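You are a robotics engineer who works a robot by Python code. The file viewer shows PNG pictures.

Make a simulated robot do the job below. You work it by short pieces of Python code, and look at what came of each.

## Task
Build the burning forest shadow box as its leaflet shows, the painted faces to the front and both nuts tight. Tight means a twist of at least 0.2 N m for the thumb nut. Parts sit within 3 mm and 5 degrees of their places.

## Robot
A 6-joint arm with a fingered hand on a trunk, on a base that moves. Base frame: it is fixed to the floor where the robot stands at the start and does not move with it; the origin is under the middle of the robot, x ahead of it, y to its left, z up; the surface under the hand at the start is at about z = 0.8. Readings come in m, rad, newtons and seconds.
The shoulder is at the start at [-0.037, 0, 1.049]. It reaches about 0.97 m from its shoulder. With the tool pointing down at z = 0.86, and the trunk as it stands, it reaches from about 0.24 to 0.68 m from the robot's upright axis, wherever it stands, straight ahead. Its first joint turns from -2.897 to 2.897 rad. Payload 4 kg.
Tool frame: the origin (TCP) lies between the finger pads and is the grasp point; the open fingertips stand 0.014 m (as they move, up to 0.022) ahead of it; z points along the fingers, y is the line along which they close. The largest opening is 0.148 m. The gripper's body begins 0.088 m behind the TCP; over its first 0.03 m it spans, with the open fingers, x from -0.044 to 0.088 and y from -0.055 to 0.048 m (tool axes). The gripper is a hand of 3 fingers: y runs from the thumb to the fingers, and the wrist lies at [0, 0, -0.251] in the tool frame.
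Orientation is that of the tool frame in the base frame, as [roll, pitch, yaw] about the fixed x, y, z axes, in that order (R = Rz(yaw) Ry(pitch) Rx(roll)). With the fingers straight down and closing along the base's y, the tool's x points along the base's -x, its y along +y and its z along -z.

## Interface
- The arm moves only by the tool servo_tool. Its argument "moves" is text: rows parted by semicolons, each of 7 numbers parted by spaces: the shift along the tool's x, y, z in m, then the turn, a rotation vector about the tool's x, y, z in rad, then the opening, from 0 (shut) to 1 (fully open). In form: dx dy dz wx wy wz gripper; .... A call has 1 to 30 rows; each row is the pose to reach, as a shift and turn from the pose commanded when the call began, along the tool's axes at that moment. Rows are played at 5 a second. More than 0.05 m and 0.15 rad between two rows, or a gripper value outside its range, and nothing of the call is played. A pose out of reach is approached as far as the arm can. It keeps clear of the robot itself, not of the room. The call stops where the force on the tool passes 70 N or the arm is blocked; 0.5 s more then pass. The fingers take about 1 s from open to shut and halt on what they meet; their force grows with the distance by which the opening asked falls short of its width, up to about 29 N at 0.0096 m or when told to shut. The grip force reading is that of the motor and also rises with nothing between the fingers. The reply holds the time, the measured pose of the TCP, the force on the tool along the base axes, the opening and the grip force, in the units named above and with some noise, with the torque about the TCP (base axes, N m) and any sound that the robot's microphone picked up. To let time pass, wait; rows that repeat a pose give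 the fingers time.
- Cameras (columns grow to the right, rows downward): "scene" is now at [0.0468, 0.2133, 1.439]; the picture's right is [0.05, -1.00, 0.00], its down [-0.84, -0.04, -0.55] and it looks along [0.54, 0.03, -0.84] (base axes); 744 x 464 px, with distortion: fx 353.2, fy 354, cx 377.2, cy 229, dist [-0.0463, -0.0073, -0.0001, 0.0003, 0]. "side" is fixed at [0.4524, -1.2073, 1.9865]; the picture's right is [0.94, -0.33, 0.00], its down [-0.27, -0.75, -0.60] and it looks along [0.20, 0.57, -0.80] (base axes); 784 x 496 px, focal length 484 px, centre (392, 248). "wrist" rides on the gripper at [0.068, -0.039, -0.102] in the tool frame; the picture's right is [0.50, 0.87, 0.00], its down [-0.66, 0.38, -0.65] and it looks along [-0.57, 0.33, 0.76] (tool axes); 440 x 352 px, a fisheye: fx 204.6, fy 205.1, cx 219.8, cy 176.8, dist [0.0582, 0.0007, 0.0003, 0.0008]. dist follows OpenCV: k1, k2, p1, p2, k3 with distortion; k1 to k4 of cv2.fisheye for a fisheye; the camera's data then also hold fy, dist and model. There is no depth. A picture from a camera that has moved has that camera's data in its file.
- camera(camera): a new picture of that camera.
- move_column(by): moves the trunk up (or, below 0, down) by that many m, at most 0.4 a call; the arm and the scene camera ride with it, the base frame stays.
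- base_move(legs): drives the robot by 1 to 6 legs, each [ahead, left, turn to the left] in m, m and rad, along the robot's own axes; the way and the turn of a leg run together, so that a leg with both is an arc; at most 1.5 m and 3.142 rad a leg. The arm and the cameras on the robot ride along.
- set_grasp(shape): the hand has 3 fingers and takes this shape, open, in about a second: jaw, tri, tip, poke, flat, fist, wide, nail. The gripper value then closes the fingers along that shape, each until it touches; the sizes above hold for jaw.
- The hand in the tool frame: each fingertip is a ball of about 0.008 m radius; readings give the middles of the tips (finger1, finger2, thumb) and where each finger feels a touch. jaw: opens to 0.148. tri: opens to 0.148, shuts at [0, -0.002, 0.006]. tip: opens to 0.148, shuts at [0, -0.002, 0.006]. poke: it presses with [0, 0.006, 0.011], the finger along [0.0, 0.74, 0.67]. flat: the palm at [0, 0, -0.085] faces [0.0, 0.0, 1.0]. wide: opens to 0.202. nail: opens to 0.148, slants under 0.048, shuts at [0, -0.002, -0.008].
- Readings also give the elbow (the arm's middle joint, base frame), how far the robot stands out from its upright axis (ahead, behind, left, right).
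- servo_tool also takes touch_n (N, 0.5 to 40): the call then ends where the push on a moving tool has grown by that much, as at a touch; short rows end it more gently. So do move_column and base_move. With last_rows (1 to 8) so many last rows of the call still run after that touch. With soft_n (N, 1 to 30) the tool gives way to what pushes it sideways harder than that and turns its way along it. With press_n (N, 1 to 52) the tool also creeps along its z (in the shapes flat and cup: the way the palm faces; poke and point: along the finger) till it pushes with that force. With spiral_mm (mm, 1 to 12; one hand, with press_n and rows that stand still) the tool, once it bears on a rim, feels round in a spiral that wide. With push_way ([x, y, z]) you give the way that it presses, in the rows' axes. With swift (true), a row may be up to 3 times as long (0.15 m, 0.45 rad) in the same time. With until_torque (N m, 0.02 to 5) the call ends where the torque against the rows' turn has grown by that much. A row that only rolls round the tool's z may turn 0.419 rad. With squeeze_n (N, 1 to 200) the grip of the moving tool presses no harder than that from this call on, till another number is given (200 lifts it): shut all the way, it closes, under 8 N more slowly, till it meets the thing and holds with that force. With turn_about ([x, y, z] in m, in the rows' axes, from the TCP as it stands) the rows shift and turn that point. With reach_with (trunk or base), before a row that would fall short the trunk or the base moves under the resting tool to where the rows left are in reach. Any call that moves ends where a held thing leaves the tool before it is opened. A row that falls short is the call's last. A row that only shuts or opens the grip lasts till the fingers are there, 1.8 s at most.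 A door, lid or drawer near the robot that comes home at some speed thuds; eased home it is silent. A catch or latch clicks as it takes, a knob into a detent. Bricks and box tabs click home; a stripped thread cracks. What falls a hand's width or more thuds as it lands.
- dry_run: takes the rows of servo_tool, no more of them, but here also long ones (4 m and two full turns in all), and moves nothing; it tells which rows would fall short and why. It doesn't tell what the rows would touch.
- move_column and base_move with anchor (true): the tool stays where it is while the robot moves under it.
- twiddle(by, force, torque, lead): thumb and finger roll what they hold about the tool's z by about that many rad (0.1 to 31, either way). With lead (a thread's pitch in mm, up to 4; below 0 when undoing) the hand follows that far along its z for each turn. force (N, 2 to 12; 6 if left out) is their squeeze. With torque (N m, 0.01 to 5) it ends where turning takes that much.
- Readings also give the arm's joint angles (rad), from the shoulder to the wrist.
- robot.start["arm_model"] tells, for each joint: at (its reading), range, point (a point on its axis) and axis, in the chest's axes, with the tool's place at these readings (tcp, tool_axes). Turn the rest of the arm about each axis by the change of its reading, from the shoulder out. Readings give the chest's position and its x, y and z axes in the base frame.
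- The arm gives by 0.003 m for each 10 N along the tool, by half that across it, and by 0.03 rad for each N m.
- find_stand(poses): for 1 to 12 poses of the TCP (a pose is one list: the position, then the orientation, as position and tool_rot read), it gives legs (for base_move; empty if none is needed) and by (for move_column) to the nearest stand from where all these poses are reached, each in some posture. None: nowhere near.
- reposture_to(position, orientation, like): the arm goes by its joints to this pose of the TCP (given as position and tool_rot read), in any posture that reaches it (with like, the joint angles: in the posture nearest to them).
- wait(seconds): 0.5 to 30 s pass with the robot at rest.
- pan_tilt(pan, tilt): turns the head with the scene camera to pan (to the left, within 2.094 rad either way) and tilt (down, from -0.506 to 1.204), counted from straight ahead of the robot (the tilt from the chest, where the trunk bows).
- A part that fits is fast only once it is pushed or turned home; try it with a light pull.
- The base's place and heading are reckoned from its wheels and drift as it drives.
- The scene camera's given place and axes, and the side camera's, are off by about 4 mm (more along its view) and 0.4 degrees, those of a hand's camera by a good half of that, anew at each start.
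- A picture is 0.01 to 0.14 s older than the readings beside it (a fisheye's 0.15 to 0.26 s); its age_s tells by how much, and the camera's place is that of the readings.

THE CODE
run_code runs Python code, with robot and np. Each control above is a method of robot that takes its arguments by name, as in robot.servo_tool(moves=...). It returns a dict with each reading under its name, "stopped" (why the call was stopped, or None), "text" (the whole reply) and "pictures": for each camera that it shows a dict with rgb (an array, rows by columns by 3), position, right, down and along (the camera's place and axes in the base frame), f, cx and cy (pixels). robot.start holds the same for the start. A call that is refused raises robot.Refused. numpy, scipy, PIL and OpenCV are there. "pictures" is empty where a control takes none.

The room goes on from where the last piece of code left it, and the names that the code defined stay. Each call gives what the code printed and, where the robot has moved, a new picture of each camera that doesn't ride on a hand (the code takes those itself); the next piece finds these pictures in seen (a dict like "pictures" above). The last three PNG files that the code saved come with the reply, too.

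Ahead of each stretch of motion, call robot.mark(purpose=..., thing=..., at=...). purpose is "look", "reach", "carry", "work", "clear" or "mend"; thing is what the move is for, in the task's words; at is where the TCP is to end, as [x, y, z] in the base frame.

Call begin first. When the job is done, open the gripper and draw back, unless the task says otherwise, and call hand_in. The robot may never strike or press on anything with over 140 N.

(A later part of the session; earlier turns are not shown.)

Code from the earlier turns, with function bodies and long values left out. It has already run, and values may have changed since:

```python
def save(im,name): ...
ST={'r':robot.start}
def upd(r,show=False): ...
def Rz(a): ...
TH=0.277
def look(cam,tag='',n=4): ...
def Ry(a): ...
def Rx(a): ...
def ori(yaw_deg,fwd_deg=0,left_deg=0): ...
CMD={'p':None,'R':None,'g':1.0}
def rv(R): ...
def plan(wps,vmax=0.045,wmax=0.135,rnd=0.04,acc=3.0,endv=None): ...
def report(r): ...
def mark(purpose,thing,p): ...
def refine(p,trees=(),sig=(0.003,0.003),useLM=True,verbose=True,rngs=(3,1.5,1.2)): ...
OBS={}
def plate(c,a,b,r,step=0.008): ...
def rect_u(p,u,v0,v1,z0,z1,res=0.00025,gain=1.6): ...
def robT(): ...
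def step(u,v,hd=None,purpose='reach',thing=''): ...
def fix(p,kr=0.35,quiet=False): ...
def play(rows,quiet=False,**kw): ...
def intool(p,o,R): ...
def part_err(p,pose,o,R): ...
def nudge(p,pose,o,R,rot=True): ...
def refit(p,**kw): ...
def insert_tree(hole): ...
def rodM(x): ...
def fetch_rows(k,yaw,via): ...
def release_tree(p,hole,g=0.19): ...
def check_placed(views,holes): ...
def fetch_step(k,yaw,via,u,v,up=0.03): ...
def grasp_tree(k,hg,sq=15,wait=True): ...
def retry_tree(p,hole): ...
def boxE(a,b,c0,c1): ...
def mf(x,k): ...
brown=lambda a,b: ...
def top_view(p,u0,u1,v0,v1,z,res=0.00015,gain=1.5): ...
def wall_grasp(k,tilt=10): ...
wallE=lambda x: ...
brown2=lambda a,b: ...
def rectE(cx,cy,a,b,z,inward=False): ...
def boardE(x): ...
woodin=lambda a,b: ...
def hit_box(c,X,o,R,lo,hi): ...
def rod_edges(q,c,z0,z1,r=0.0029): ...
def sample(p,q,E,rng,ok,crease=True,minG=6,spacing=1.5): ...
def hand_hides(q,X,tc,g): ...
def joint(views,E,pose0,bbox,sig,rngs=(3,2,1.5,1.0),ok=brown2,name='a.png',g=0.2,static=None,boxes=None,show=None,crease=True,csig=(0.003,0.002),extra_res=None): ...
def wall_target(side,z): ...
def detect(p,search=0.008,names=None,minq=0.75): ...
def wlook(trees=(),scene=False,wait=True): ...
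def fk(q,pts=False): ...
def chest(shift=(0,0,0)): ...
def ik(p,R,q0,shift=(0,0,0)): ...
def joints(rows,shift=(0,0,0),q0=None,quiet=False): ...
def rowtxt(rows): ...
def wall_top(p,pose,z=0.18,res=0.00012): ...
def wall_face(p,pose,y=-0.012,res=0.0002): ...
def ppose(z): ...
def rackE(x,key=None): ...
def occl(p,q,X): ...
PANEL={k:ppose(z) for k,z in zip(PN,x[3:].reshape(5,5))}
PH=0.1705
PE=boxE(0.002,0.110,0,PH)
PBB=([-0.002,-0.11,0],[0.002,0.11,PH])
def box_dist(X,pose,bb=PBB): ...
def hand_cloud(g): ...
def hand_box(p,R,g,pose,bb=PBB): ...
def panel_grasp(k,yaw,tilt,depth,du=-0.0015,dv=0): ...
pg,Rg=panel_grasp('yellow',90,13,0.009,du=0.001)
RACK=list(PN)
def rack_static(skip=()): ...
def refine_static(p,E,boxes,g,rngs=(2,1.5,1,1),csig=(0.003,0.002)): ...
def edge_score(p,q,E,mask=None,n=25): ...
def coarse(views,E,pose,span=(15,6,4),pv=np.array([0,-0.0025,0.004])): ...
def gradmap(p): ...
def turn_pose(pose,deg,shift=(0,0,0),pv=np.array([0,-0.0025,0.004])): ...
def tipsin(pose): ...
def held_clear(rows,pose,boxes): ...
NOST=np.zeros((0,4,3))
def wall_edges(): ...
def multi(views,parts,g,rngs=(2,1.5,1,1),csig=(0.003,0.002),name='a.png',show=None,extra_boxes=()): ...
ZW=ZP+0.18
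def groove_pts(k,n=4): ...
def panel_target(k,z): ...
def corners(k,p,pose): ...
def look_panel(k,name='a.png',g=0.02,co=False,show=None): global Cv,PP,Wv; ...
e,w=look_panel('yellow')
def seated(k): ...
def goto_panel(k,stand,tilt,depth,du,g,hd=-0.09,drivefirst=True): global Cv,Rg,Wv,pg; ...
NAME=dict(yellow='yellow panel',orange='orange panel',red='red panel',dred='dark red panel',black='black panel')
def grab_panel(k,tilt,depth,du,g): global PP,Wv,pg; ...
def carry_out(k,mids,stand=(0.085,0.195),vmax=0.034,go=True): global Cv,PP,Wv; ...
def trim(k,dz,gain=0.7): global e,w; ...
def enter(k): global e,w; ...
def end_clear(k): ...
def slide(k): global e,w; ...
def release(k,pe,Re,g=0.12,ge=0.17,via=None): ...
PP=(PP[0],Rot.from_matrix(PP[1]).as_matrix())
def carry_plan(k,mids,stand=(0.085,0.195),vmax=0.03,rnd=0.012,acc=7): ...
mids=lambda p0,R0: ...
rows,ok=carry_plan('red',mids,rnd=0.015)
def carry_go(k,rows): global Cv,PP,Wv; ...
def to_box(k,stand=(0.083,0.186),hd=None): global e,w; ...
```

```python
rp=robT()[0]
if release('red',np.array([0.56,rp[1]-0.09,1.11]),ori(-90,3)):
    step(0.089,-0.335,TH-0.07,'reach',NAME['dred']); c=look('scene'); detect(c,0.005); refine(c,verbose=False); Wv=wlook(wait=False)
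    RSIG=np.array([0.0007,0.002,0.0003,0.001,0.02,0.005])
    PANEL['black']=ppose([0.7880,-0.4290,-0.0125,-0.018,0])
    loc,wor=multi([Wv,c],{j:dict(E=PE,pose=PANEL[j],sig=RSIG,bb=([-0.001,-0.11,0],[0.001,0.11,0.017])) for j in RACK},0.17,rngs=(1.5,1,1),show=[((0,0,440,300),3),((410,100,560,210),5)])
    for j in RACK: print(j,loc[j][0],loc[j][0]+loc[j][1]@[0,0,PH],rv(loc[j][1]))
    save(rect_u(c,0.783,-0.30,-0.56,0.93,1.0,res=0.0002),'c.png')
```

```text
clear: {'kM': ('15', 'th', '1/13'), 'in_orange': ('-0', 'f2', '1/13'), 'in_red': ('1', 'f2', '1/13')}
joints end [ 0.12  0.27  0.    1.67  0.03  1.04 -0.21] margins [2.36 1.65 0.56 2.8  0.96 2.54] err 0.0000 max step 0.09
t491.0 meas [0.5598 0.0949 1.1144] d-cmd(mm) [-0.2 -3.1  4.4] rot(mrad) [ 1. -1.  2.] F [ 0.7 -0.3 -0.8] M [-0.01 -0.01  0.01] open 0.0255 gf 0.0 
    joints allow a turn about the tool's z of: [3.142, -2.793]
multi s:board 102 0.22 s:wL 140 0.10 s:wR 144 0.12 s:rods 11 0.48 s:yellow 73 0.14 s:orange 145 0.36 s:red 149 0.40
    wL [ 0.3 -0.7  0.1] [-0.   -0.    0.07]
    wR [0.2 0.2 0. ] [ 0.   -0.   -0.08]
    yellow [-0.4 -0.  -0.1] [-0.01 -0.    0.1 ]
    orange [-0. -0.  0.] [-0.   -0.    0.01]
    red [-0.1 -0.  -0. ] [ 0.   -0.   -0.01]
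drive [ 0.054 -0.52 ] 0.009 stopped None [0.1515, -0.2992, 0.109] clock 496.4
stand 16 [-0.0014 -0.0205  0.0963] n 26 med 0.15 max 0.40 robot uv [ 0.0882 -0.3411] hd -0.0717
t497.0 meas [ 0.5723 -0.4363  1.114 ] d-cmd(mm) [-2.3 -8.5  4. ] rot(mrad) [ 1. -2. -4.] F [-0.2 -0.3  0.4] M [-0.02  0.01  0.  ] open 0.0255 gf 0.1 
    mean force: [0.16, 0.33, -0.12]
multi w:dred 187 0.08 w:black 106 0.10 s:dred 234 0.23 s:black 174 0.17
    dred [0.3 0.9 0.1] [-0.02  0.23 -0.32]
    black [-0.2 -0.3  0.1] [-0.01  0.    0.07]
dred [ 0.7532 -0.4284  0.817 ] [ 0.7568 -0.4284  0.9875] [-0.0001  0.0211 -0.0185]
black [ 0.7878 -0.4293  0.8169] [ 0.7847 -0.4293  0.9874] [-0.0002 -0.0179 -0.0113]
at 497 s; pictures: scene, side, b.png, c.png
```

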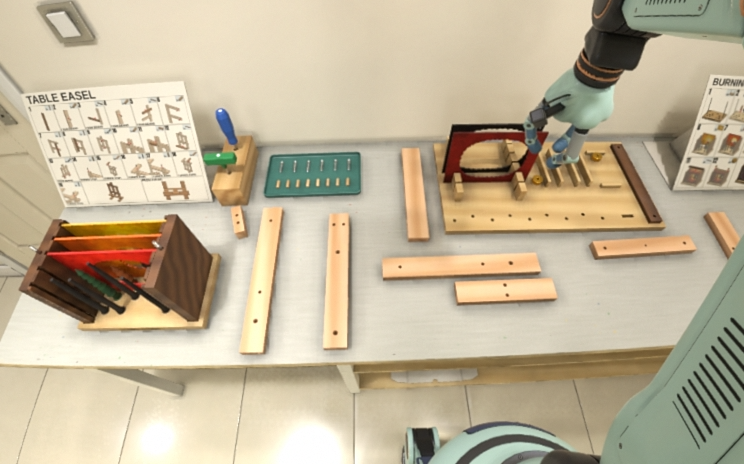

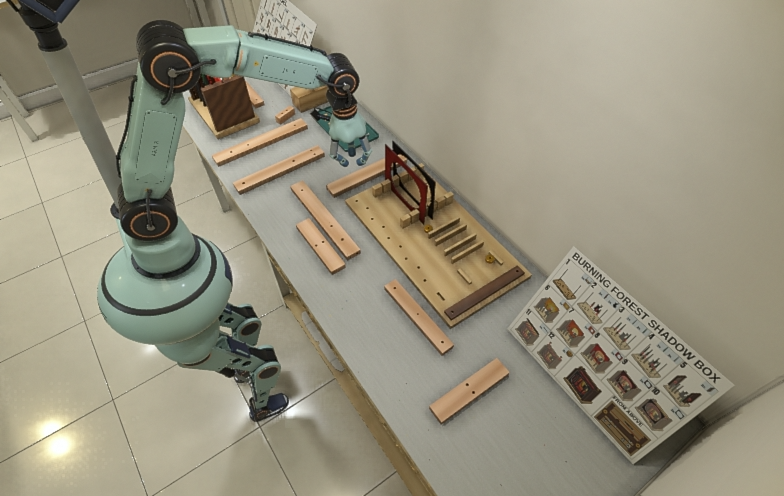

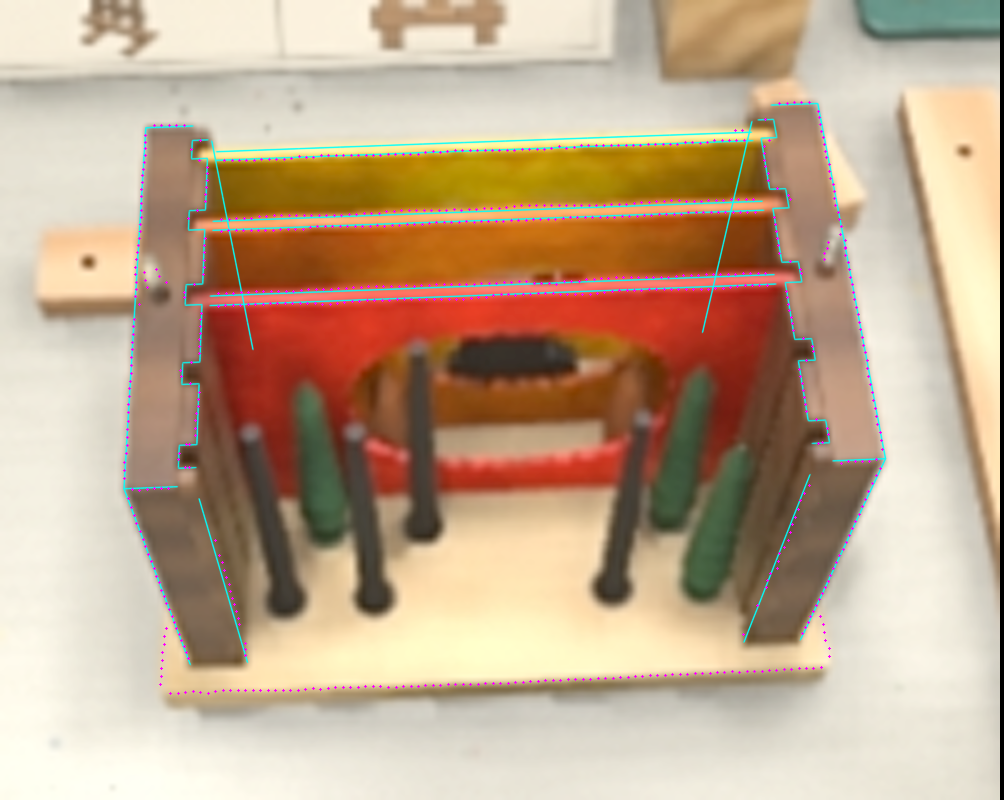

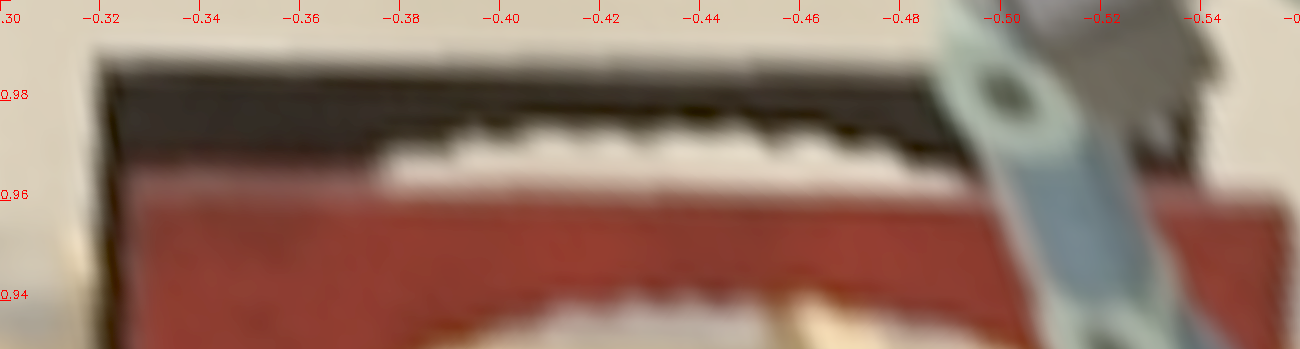

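```python
PANEL['black']=loc['black']; PANEL['dred']=ppose([0.7531,-0.4288,-0.015,0.018,0])
for k in RACK: o,R=PANEL[k]; OBS[k]=plate(o+R@[0,0,PH/2],R[:,1]*0.108,R[:,2]*(PH/2-0.002),0.002,0.005)
DV={'dred':-0.010}
def panel_grasp(k,yaw,tilt,depth,du=-0.0015,dv=None):
    o,R=PANEL[k]; Rg=Rz(rv(R)[2])@ori(yaw,tilt); return o+R@[du,DV.get(k,0),PH-depth]-Rg@[0,-0.0037,0.006],Rg
for tilt in (2,5,8):
    p,R=panel_grasp('dred',-90,tilt,0.010,du=-0.0012); print(tilt,[hand_box(p,R,0.15,PANEL[k]) for k in ('dred','black')],end=' '); ok,Qs=joints([(p,R,0),(p+[0,0,0.08],R,0)])
goto_panel('dred',None,6,0.010,-0.0012,0.15,drivefirst=False)
```

```text
2 [(np.float64(2.0), 'f12'), (np.float64(1.5), 'f12')] joints end [ 0.07  0.9   0.    0.69  0.01  1.41 -0.13] margins [2.79 1.11 0.66 2.85 0.6  2.87] err 0.0000 max step 0.19
5 [(np.float64(2.0), 'f12'), (np.float64(2.5), 'f12')] joints end [ 0.07  0.83  0.    0.82  0.02  1.29 -0.14] margins [2.79 1.17 0.79 2.84 0.71 2.86] err 0.0000 max step 0.18
8 [(np.float64(1.9), 'f12'), (np.float64(3.5), 'f12')] joints end [ 0.07  0.78  0.    0.94  0.03  1.19 -0.14] margins [2.79 1.21 0.9  2.83 0.82 2.85] err 0.0000 max step 0.17
joints end [ 0.07  0.85  0.    0.95  0.02  1.14 -0.14] margins [2.74 1.21 0.91 2.84 0.87 2.79] err 0.0000 max step 0.15
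elbow 0.95
clear: {}
t499.0 meas [ 0.7542 -0.4398  1.0128] d-cmd(mm) [-3.4 -0.9 -0.8] rot(mrad) [ 0.  0. -9.] F [ 0.4 -0.   0.4] M [-0.03  0.03  0.02] open 0.0232 gf 0.0 
    joints allow a turn about the tool's z of: [3.142, -2.793]
static n 420 med 0.12 dp [ 0.7 -1.2  2.4  0.7  1.9  1.5]
cam-cmd [-0.6  1.8 -1. ] [ 0.9 -2.1 -6.1]
at 499 s; pictures: scene, side, a.png
```

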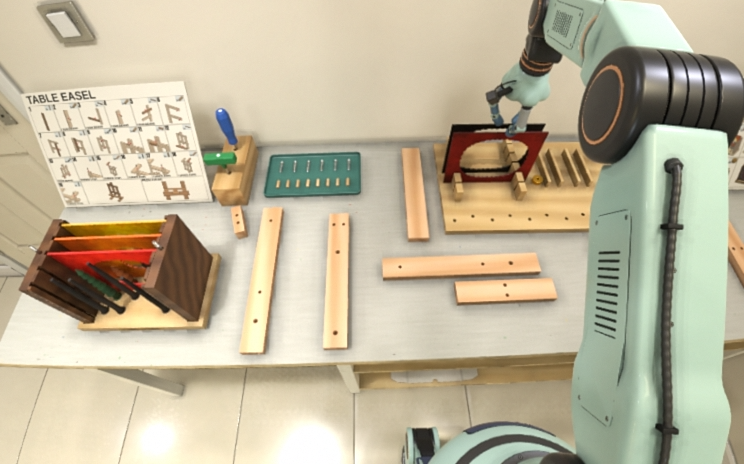

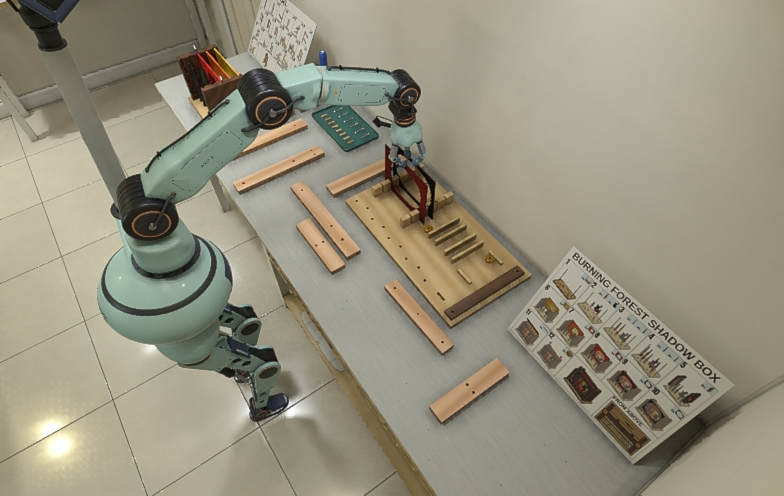

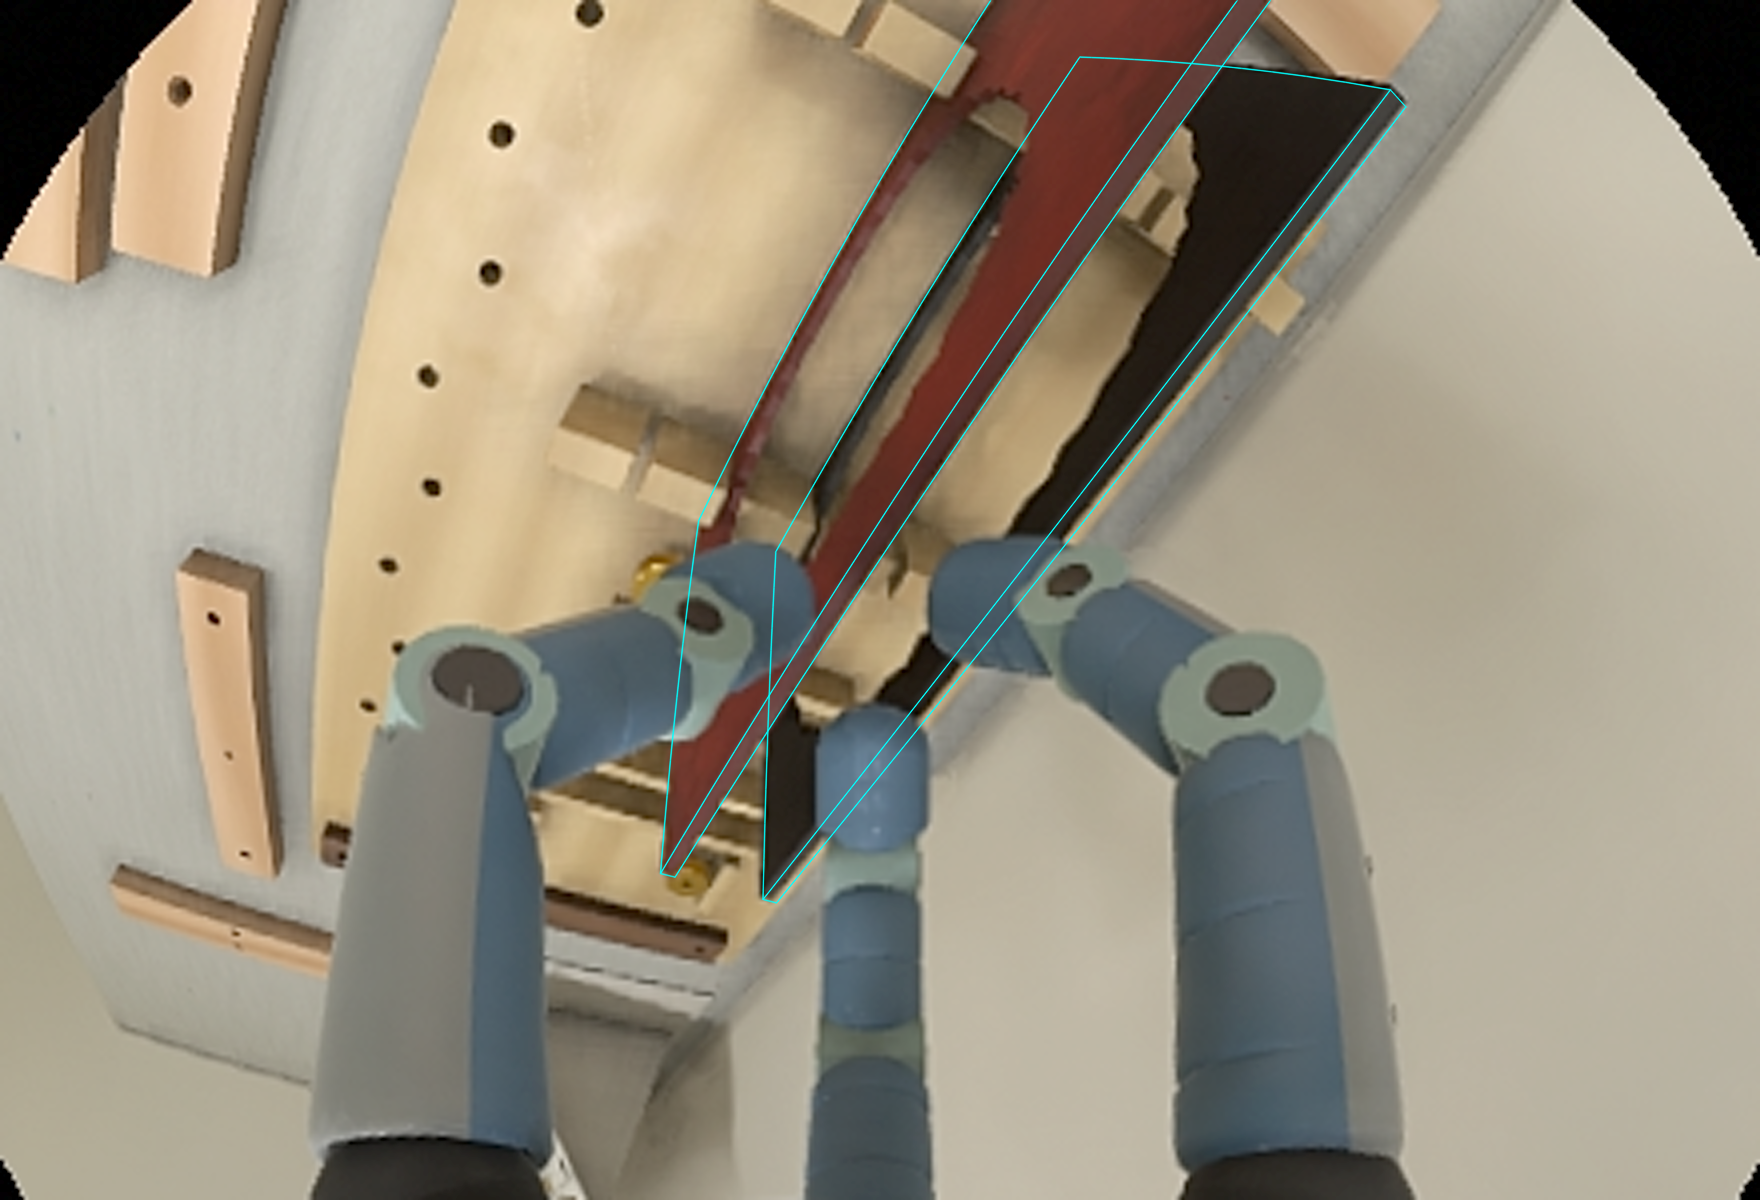

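```python
def grab_panel(k,tilt,depth,du,g):
    global PP,Wv,pg
    fix(Wv,kr=0.5,quiet=True); pg,Rg=panel_grasp(k,-90,tilt,depth,du=du); Rc=CMD['eR'].T@Rg
    rows=[(pg+[0,0,z],Rc,g) for z in (0.024,0.017,0.010,0.004,0.001,0) if z<CMD['p'][2]-pg[2]-0.002]+[(pg,Rc,0)]
    r=play(rows,squeeze_n=16)
    if r['grip_force']<12: r=upd(robot.wait(seconds=0.5))
    Wv=wlook(); report(ST['r'])
    loc,wor=multi([Wv],{j:dict(E=PE,pose=PANEL[j],sig=RSIG) for j in RACK},0.02,rngs=(3,2,1.5,1,1),show=[((60,0,400,300),3)])
    for j in RACK: PANEL[j]=loc[j]
    PP=intool(Wv,*PANEL[k]); tipsin(PP); print(ST['r']['fingertips'])
grab_panel('dred',6,0.010,-0.0008,0.15)
```

```text
t501.9 meas [ 0.7569 -0.4415  0.9845] d-cmd(mm) [-1.2 -2.6  0.9] rot(mrad) [ 0. -4. -1.] F [0.  0.4 0.3] M [-0.05  0.02  0.02] open 0.0041 gf 2.4 
    touch: [[0.0025, 0.0011, 0.0056], -, [0.0004, -0.0069, 0.0071]]
    joints allow a turn about the tool's z of: [3.142, -2.793]
t502.9 meas [ 0.7569 -0.4416  0.9842] d-cmd(mm) [-1.2 -2.7  0.6] rot(mrad) [ 0. -4. -1.] F [-0.1  0.3  0.2] M [-0.03  0.01  0.03] open 0.0044 gf 15.8 
    mean force: [-0.12, -0.27, -0.18]
    touch: [-, -, [0.0007, -0.0072, 0.006]]
multi w:dred 465 0.12 w:black 353 0.08
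    dred [ 0.2 -3.1  0.2] [-0.01  0.18  0.15]
    black [-0.3  0.7 -0. ] [ 0.01 -0.12 -0.29]
tips in panel frame [[6.4, -3.5, -9.0], [6.5, -12.8, -8.3], [-9.0, -6.8, -10.4]]
[[0.0035, 0.0034, 0.0058], [-0.0058, 0.0036, 0.0051], [0.0002, -0.0121, 0.0053]]
at 503 s; pictures: scene, side, a.png
```

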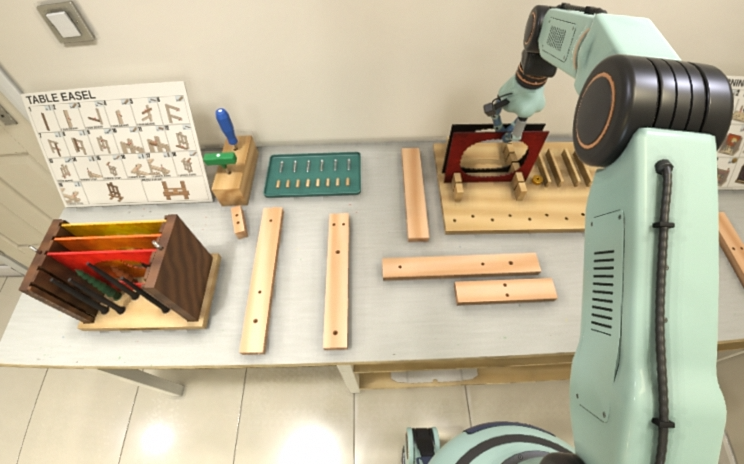

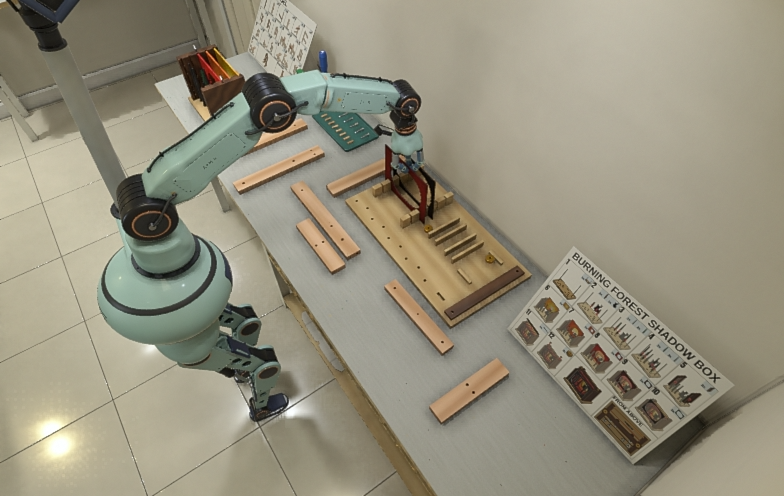

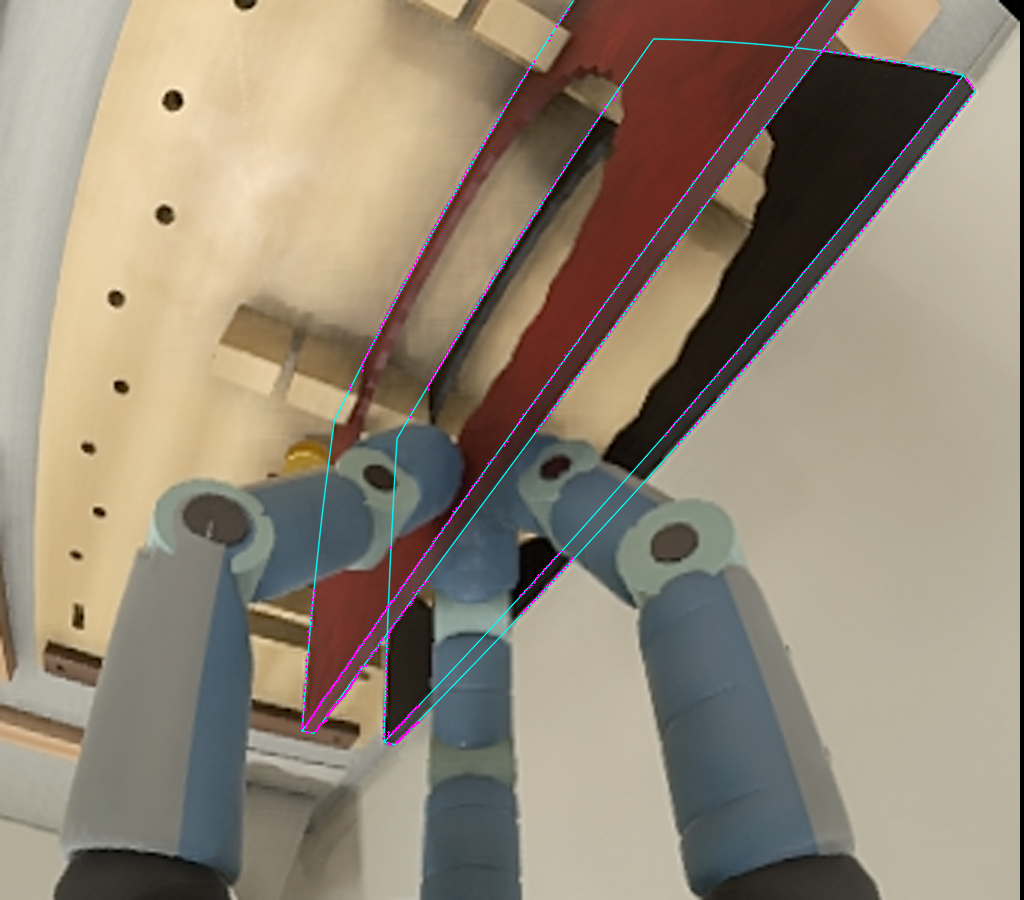

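```python
def aligned(pose):
    tilt=np.degrees(np.arcsin(pose[1][1,2])); return turn_pose(pose,[-tilt,0,0])
PP_un=PP; PP=aligned(PP); print(PP)
RACK.remove('dred'); OBS.pop('dred'); fix(Wv,kr=0.3)
rows,ok=carry_plan('dred',lambda p0,R0:[(p0+[0,0,0.075],R0,0),(p0+[-0.09,0.04,0.16],R0,0)],vmax=0.034,rnd=0.025,acc=6)
if ok and abs(PP[1][1,2])<0.01: carry_go('dred',rows)
```

```text
(array([ 0.0067, -0.0028,  0.1666]), array([[ 0.0007,  1.    ,  0.0015],
       [ 1.    , -0.0007,  0.    ],
       [ 0.    ,  0.0015, -1.    ]]))
cam-cmd [ 1.  -0.1  0.1] [ 1.8 -1.6 -1.1] tcp [ 0.7591 -0.439   0.9837]
joints end [-0.56 -0.02  0.    1.78 -0.06  1.3   0.48] margins [2.3  1.18 0.79 2.81 0.71 2.52] err 0.0000 max step 0.12
elbow [0.96 0.95 0.93 0.9  0.92 1.04 1.15 1.24 1.32 1.41 1.48 1.55 1.6  1.65 1.69 1.73 1.75 1.76 1.77 1.77 1.78]
[[ 0.759  0.759  0.759  0.759  0.75   0.729  0.706  0.683  0.66   0.637]
 [-0.439 -0.439 -0.439 -0.439 -0.435 -0.425 -0.415 -0.405 -0.389 -0.367]
 [ 0.99   1.001  1.019  1.041  1.065  1.087  1.109  1.131  1.146  1.154]]
black [9, 9, 9, 9, 17, 38, 61, 83, 107, 131, 156, 181, 207, 232, 258, 283, 305, 323, 337, 346, 352]
t507.4 meas [ 0.4367 -0.1715  1.216 ] d-cmd(mm) [-3.7 -2.3  1.4] rot(mrad) [-2. -7. -2.] F [ 0.2  0.  -0.5] M [-0.02  0.01 -0.02] open 0.0044 gf 16.1 
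    touch: [-, -, [0.0001, -0.0063, 0.0052]]
    joints allow a turn about the tool's z of: [2.443, -3.491]
t507.9 meas [ 0.437  -0.1715  1.2159] d-cmd(mm) [-3.4 -2.3  1.3] rot(mrad) [-0. -5. -2.] F [-1.   0.3 -0.9] M [ 0.   -0.02  0.01] open 0.0044 gf 15.4 
    mean force: [0.44, -0.1, -0.95]
    touch: [-, -, [0.0006, -0.0059, 0.0052]]
coarse [ 4.4  0.7 -1.1  0.5  0.2  0.5] score 1601 from 1169
coarse [ 0.1 -0.1  0.2 -0.5  0.   0. ] score 1593 from 1601
joint [('wp', 509, 0.09), ('sp', 324, 0.1)] in-hand change [ 3.3 -0.5 -1.5] [-0.4  -1.21  0.53] sd [0.34 0.26 0.44]
tips in panel frame [[6.8, -6.6, -10.3], [7.1, -15.9, -9.9], [-8.4, -10.3, -10.4]]
(array([ 0.0043, -0.0148,  0.1653]), array([[-0.0202,  0.9991,  0.0373],
       [ 0.9973,  0.0174,  0.0719],
       [ 0.0712,  0.0386, -0.9967]]))
part - target mm [  -9.23 -538.2     2.08] deg [-2.1   3.69 -1.05]
at 508 s; pictures: scene, side, a.png
```

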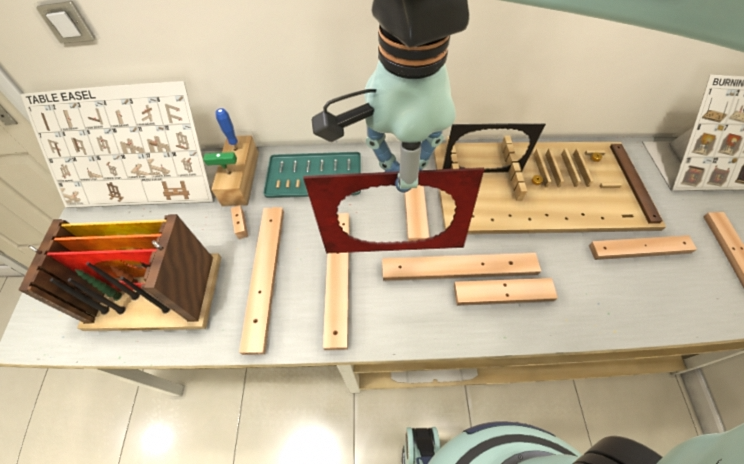

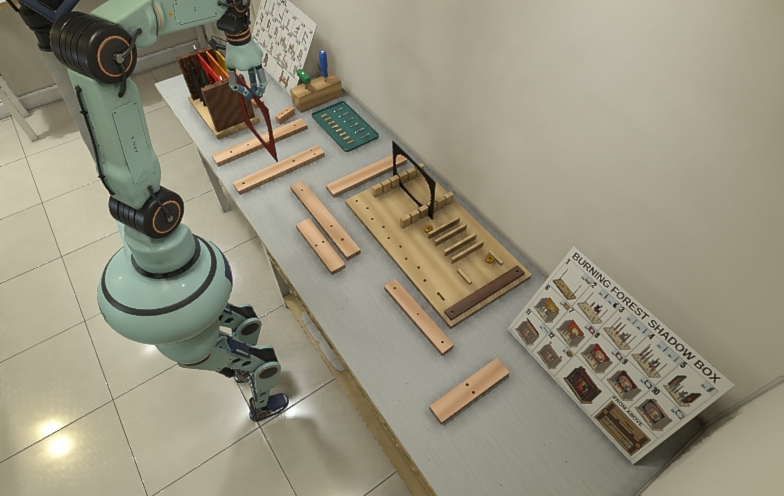

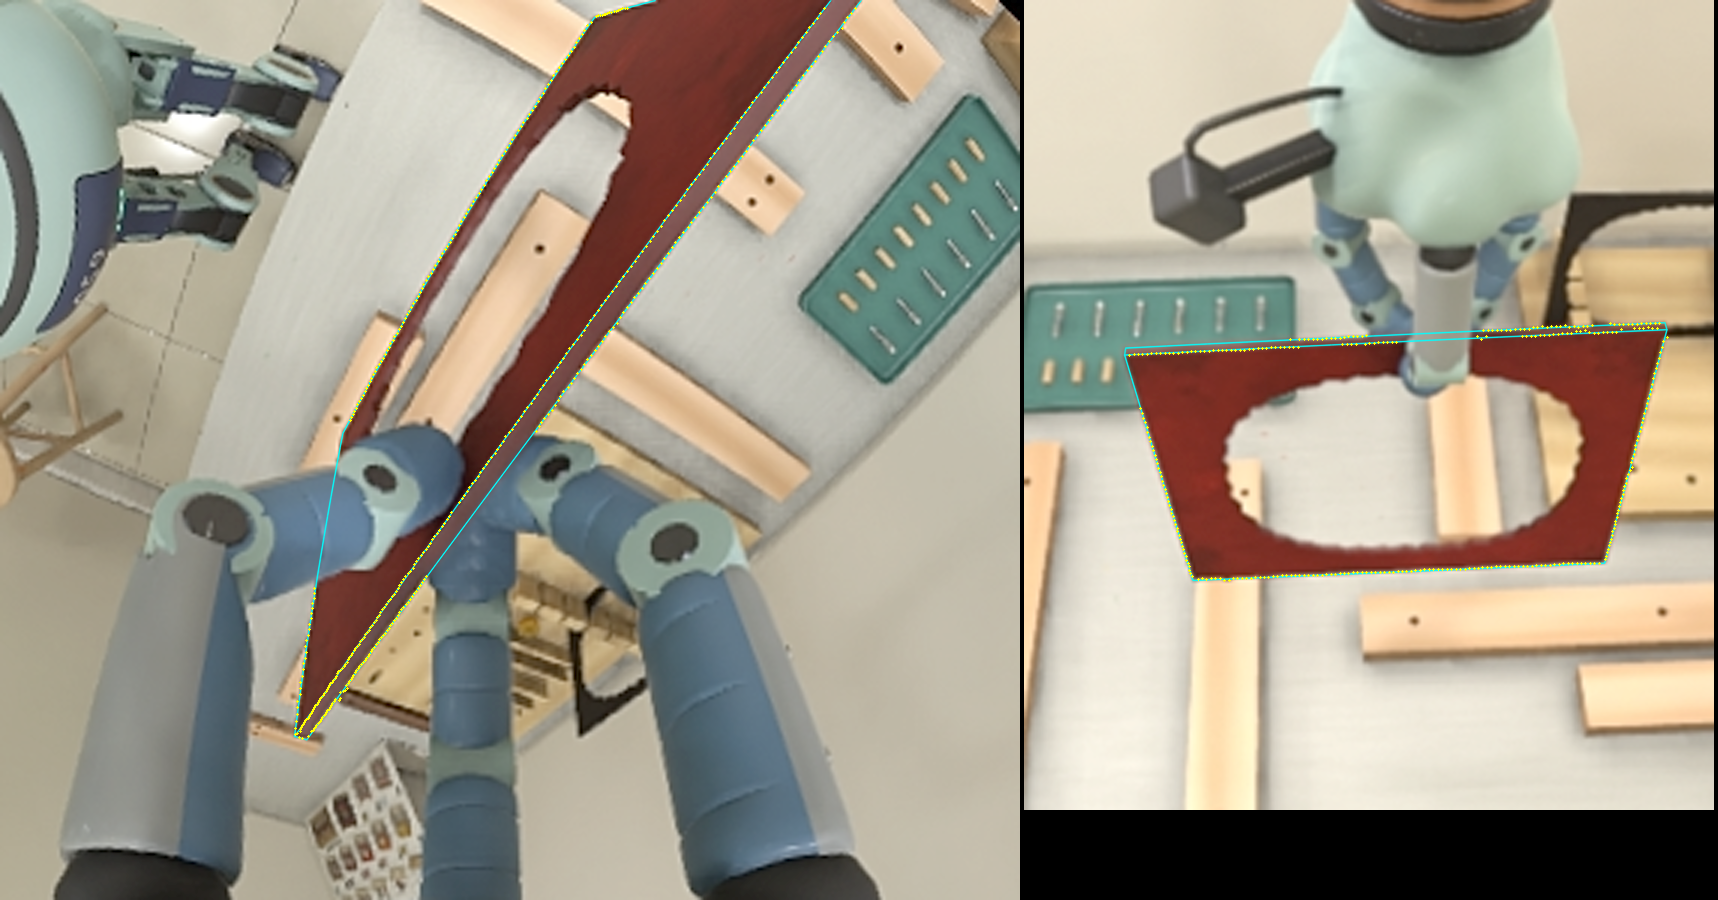

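```python
to_box('dred')
```

```text
drive [-0.043  0.525] 0.0 stopped None [0.0538, 0.2201, 0.094] clock 512.9
stand 17 [-0.0006 -0.0141  0.1051] n 19 med 0.15 max 0.27 robot uv [0.0862 0.1939] hd -0.0779
t513.4 meas [0.4371 0.3665 1.2175] d-cmd(mm) [-2.3  2.9  2.9] rot(mrad) [ 2. -5.  7.] F [0.3 0.3 0.1] M [-0.02  0.01  0.  ] open 0.0044 gf 16.3 
    mean force: [0.06, 0.07, -0.48]
    touch: [-, -, [0.0002, -0.0065, 0.0057]]
coarse [-0.1  0.  -0.8  1.5  0.  -0.5] score 1535 from 1520
multi w:board 75 0.13 w:wL 32 0.16 w:wR 46 0.11 w:yellow 69 0.09 w:pan 481 0.11 s:board 103 0.22 s:wL 96 0.14 s:wR 88 0.13 s:pan 345 0.17
    wL [ 0.3 -0.8  0. ] [ 0.    0.   -0.01]
    wR [ 0.1 -0.1 -0.1] [ 0.   -0.    0.03]
    yellow [-0.2 -0.  -0. ] [-0.   -0.    0.08]
    orange [-0. -0. -0.] [ 0.  0. -0.]
    red [ 0.  0. -0.] [-0.  0. -0.]
    pan [-1.2 -0.   0.4] [0.05 0.67 0.01]
span 221.4 corner-groove  L [-8.9 -0.9 44.3]  R [-12.5   0.7  52.4]
cam-cmd [-1.8  5.3 -1.4] [ 1.7 -4.5  8.1]
part - target mm [-10.71  -0.23  48.34] deg [-2.11  3.83 -1.01]
t515.4 meas [0.436  0.3621 1.1731] d-cmd(mm) [-1.4 -1.1  3. ] rot(mrad) [-5.  4. -8.] F [-0.2  0.5  0.3] M [0.01 0.02 0.01] open 0.0044 gf 16.1 
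    touch: [-, -, [0.0005, -0.0052, 0.0046]]
    joints allow a turn about the tool's z of: [2.443, -3.316]
multi w:board 79 0.10 w:wL 36 0.13 w:wR 47 0.10 w:yellow 136 0.05 w:pan 513 0.10 s:board 103 0.21 s:wL 97 0.13 s:wR 86 0.14 s:rods 3 0.09 s:pan 313 0.15
    wL [ 0.2 -0.8  0.1] [-0.    0.   -0.07]
    wR [ 0.  -0.  -0.1] [-0.   0.   0.1]
    yellow [-0.2 -0.  -0. ] [-0.   -0.    0.07]
    orange [0. 0. 0.] [-0. -0. -0.]
    red [-0. -0. -0.] [ 0. -0. -0.]
    pan [-0.2  0.   0.1] [-0.02 -0.26  0.  ]
span 221.4 corner-groove  L [-0.4 -1.6  3.4]  R [-1.3 -0.2  5.6]
cam-cmd [-0.7  0.9 -0.3] [-5.3  2.1 -4.4]
part - target mm [-0.85 -0.89  4.49] deg [-0.56  0.09 -0.25]
at 516 s; pictures: scene, side, a.png
```

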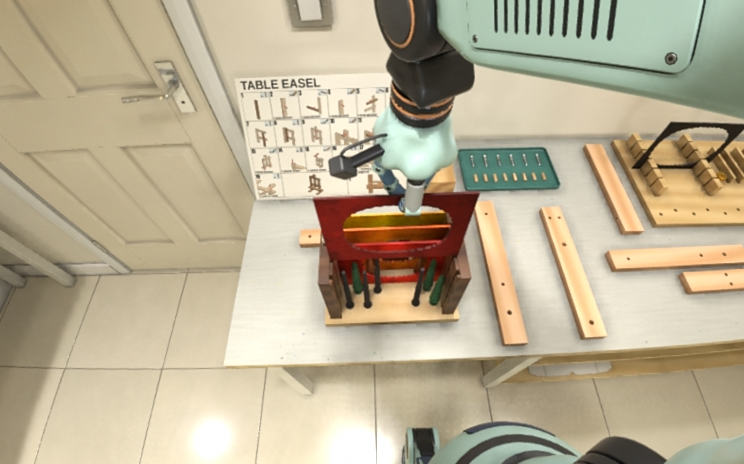

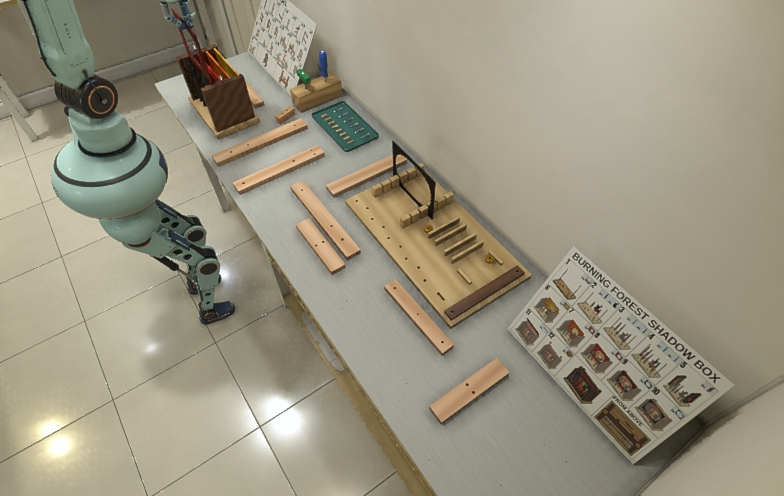

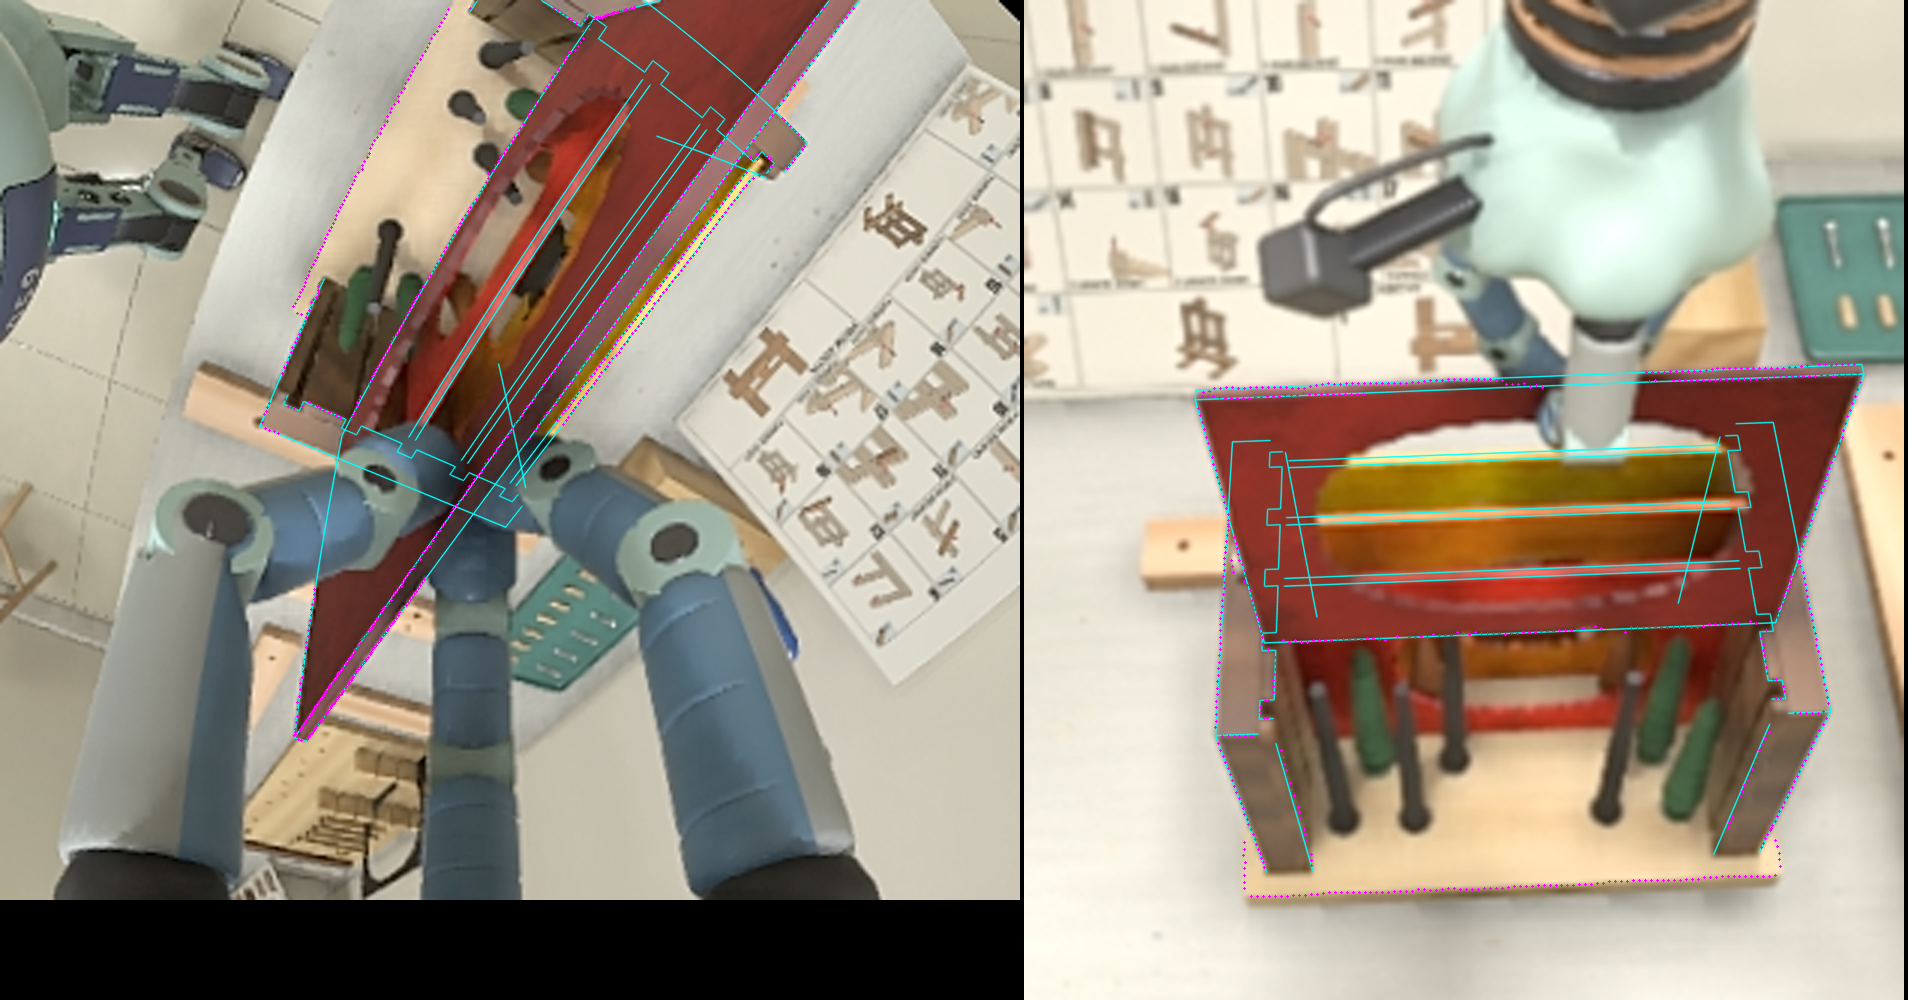

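```python
r=play([(CMD['p']+[0.0006,0,-0.0015],Rx(0.0045)@CMD['R'],0)],quiet=True); e,w=look_panel('dred',name=None)
if abs(e[1])<0.0006 and abs(e[0])<0.0012: enter('dred'); end_clear('dred')
```

```text
multi w:board 80 0.14 w:wL 37 0.14 w:wR 47 0.15 w:yellow 135 0.05 w:pan 507 0.10 s:board 103 0.23 s:wL 95 0.16 s:wR 87 0.12 s:rods 3 0.09 s:pan 316 0.17
    wL [ 0.2 -0.8  0.1] [ 0.    0.   -0.09]
    wR [-0.  -0.  -0.1] [-0.    0.    0.07]
    yellow [-0.3 -0.  -0. ] [-0.01 -0.    0.09]
    orange [ 0.  0. -0.] [ 0. -0.  0.]
    red [-0. -0. -0.] [0. 0. 0.]
    pan [ 0.1 -0.   0. ] [ 0.04 -0.06 -0.01]
span 221.3 corner-groove  L [ 0.2 -0.7  2.4]  R [-0.8  0.6  3. ]
cam-cmd [-0.7  0.3 -0.6] [-0.8  2.1 -4.6]
part - target mm [-0.31 -0.06  2.72] deg [-0.11  0.12 -0.26]
t518.1 meas [0.4377 0.3624 1.1602] d-cmd(mm) [-0.4 -0.8  3.3] rot(mrad) [-2.  4. -8.] F [-0.4 -0.7 -0.5] M [ 0.02 -0.01 -0.01] open 0.0044 gf 15.9 
    touch: [-, -, [-0.0003, -0.0057, 0.0042]]
    joints allow a turn about the tool's z of: [2.443, -3.316]
multi w:board 81 0.14 w:wL 44 0.14 w:wR 43 0.15 w:yellow 133 0.06 w:pan 507 0.10 s:board 103 0.23 s:wL 97 0.14 s:wR 86 0.13 s:rods 3 0.14 s:pan 308 0.18
    wL [ 0.3 -0.8  0.1] [ 0.    0.   -0.09]
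    wR [-0.1  0.1 -0.2] [-0.   -0.    0.05]
    yellow [-0.2 -0.  -0. ] [-0.01 -0.    0.1 ]
    orange [0. 0. 0.] [-0. -0. -0.]
    red [ 0.  0. -0.] [ 0.  0. -0.]
    pan [ 0.  -0.  -0.1] [-0.06  0.01  0.01]
span 221.3 corner-groove  L [ 0.7 -0.6 -8. ]  R [-0.2  0.6 -7.3]
cam-cmd [-0.5  0.3  0.6] [-1.3  2.2 -4.8]
part - target mm [ 0.24  0.   -7.67] deg [-0.13  0.07 -0.25]
t518.6 meas [0.4377 0.3624 1.1604] d-cmd(mm) [-0.4 -0.8  3.5] rot(mrad) [ 1.  3. -7.] F [ 0.2  0.3 -0.4] M [-0.01 -0.03 -0.01] open 0.0044 gf 15.8 
    mean force: [-0.28, 0.01, -0.58]
    touch: [-, -, [-0.0002, -0.0065, 0.0055]]
0.03 [(np.float64(5.9), 'f21'), (np.float64(-3.3), 'th2')] (np.float64(0.012327895941190874), 'kM', 'f1')
0.11 [(np.float64(3.8), 'f21'), (np.float64(1.3), 'f12')] (np.float64(0.008653932082737306), 'kM', 'f1')
0.14 [(np.float64(3.1), 'f21'), (np.float64(2.3), 'f12')] (np.float64(0.007317307057587503), 'kM', 'f1')
at 519 s; pictures: scene, side, a.png
```

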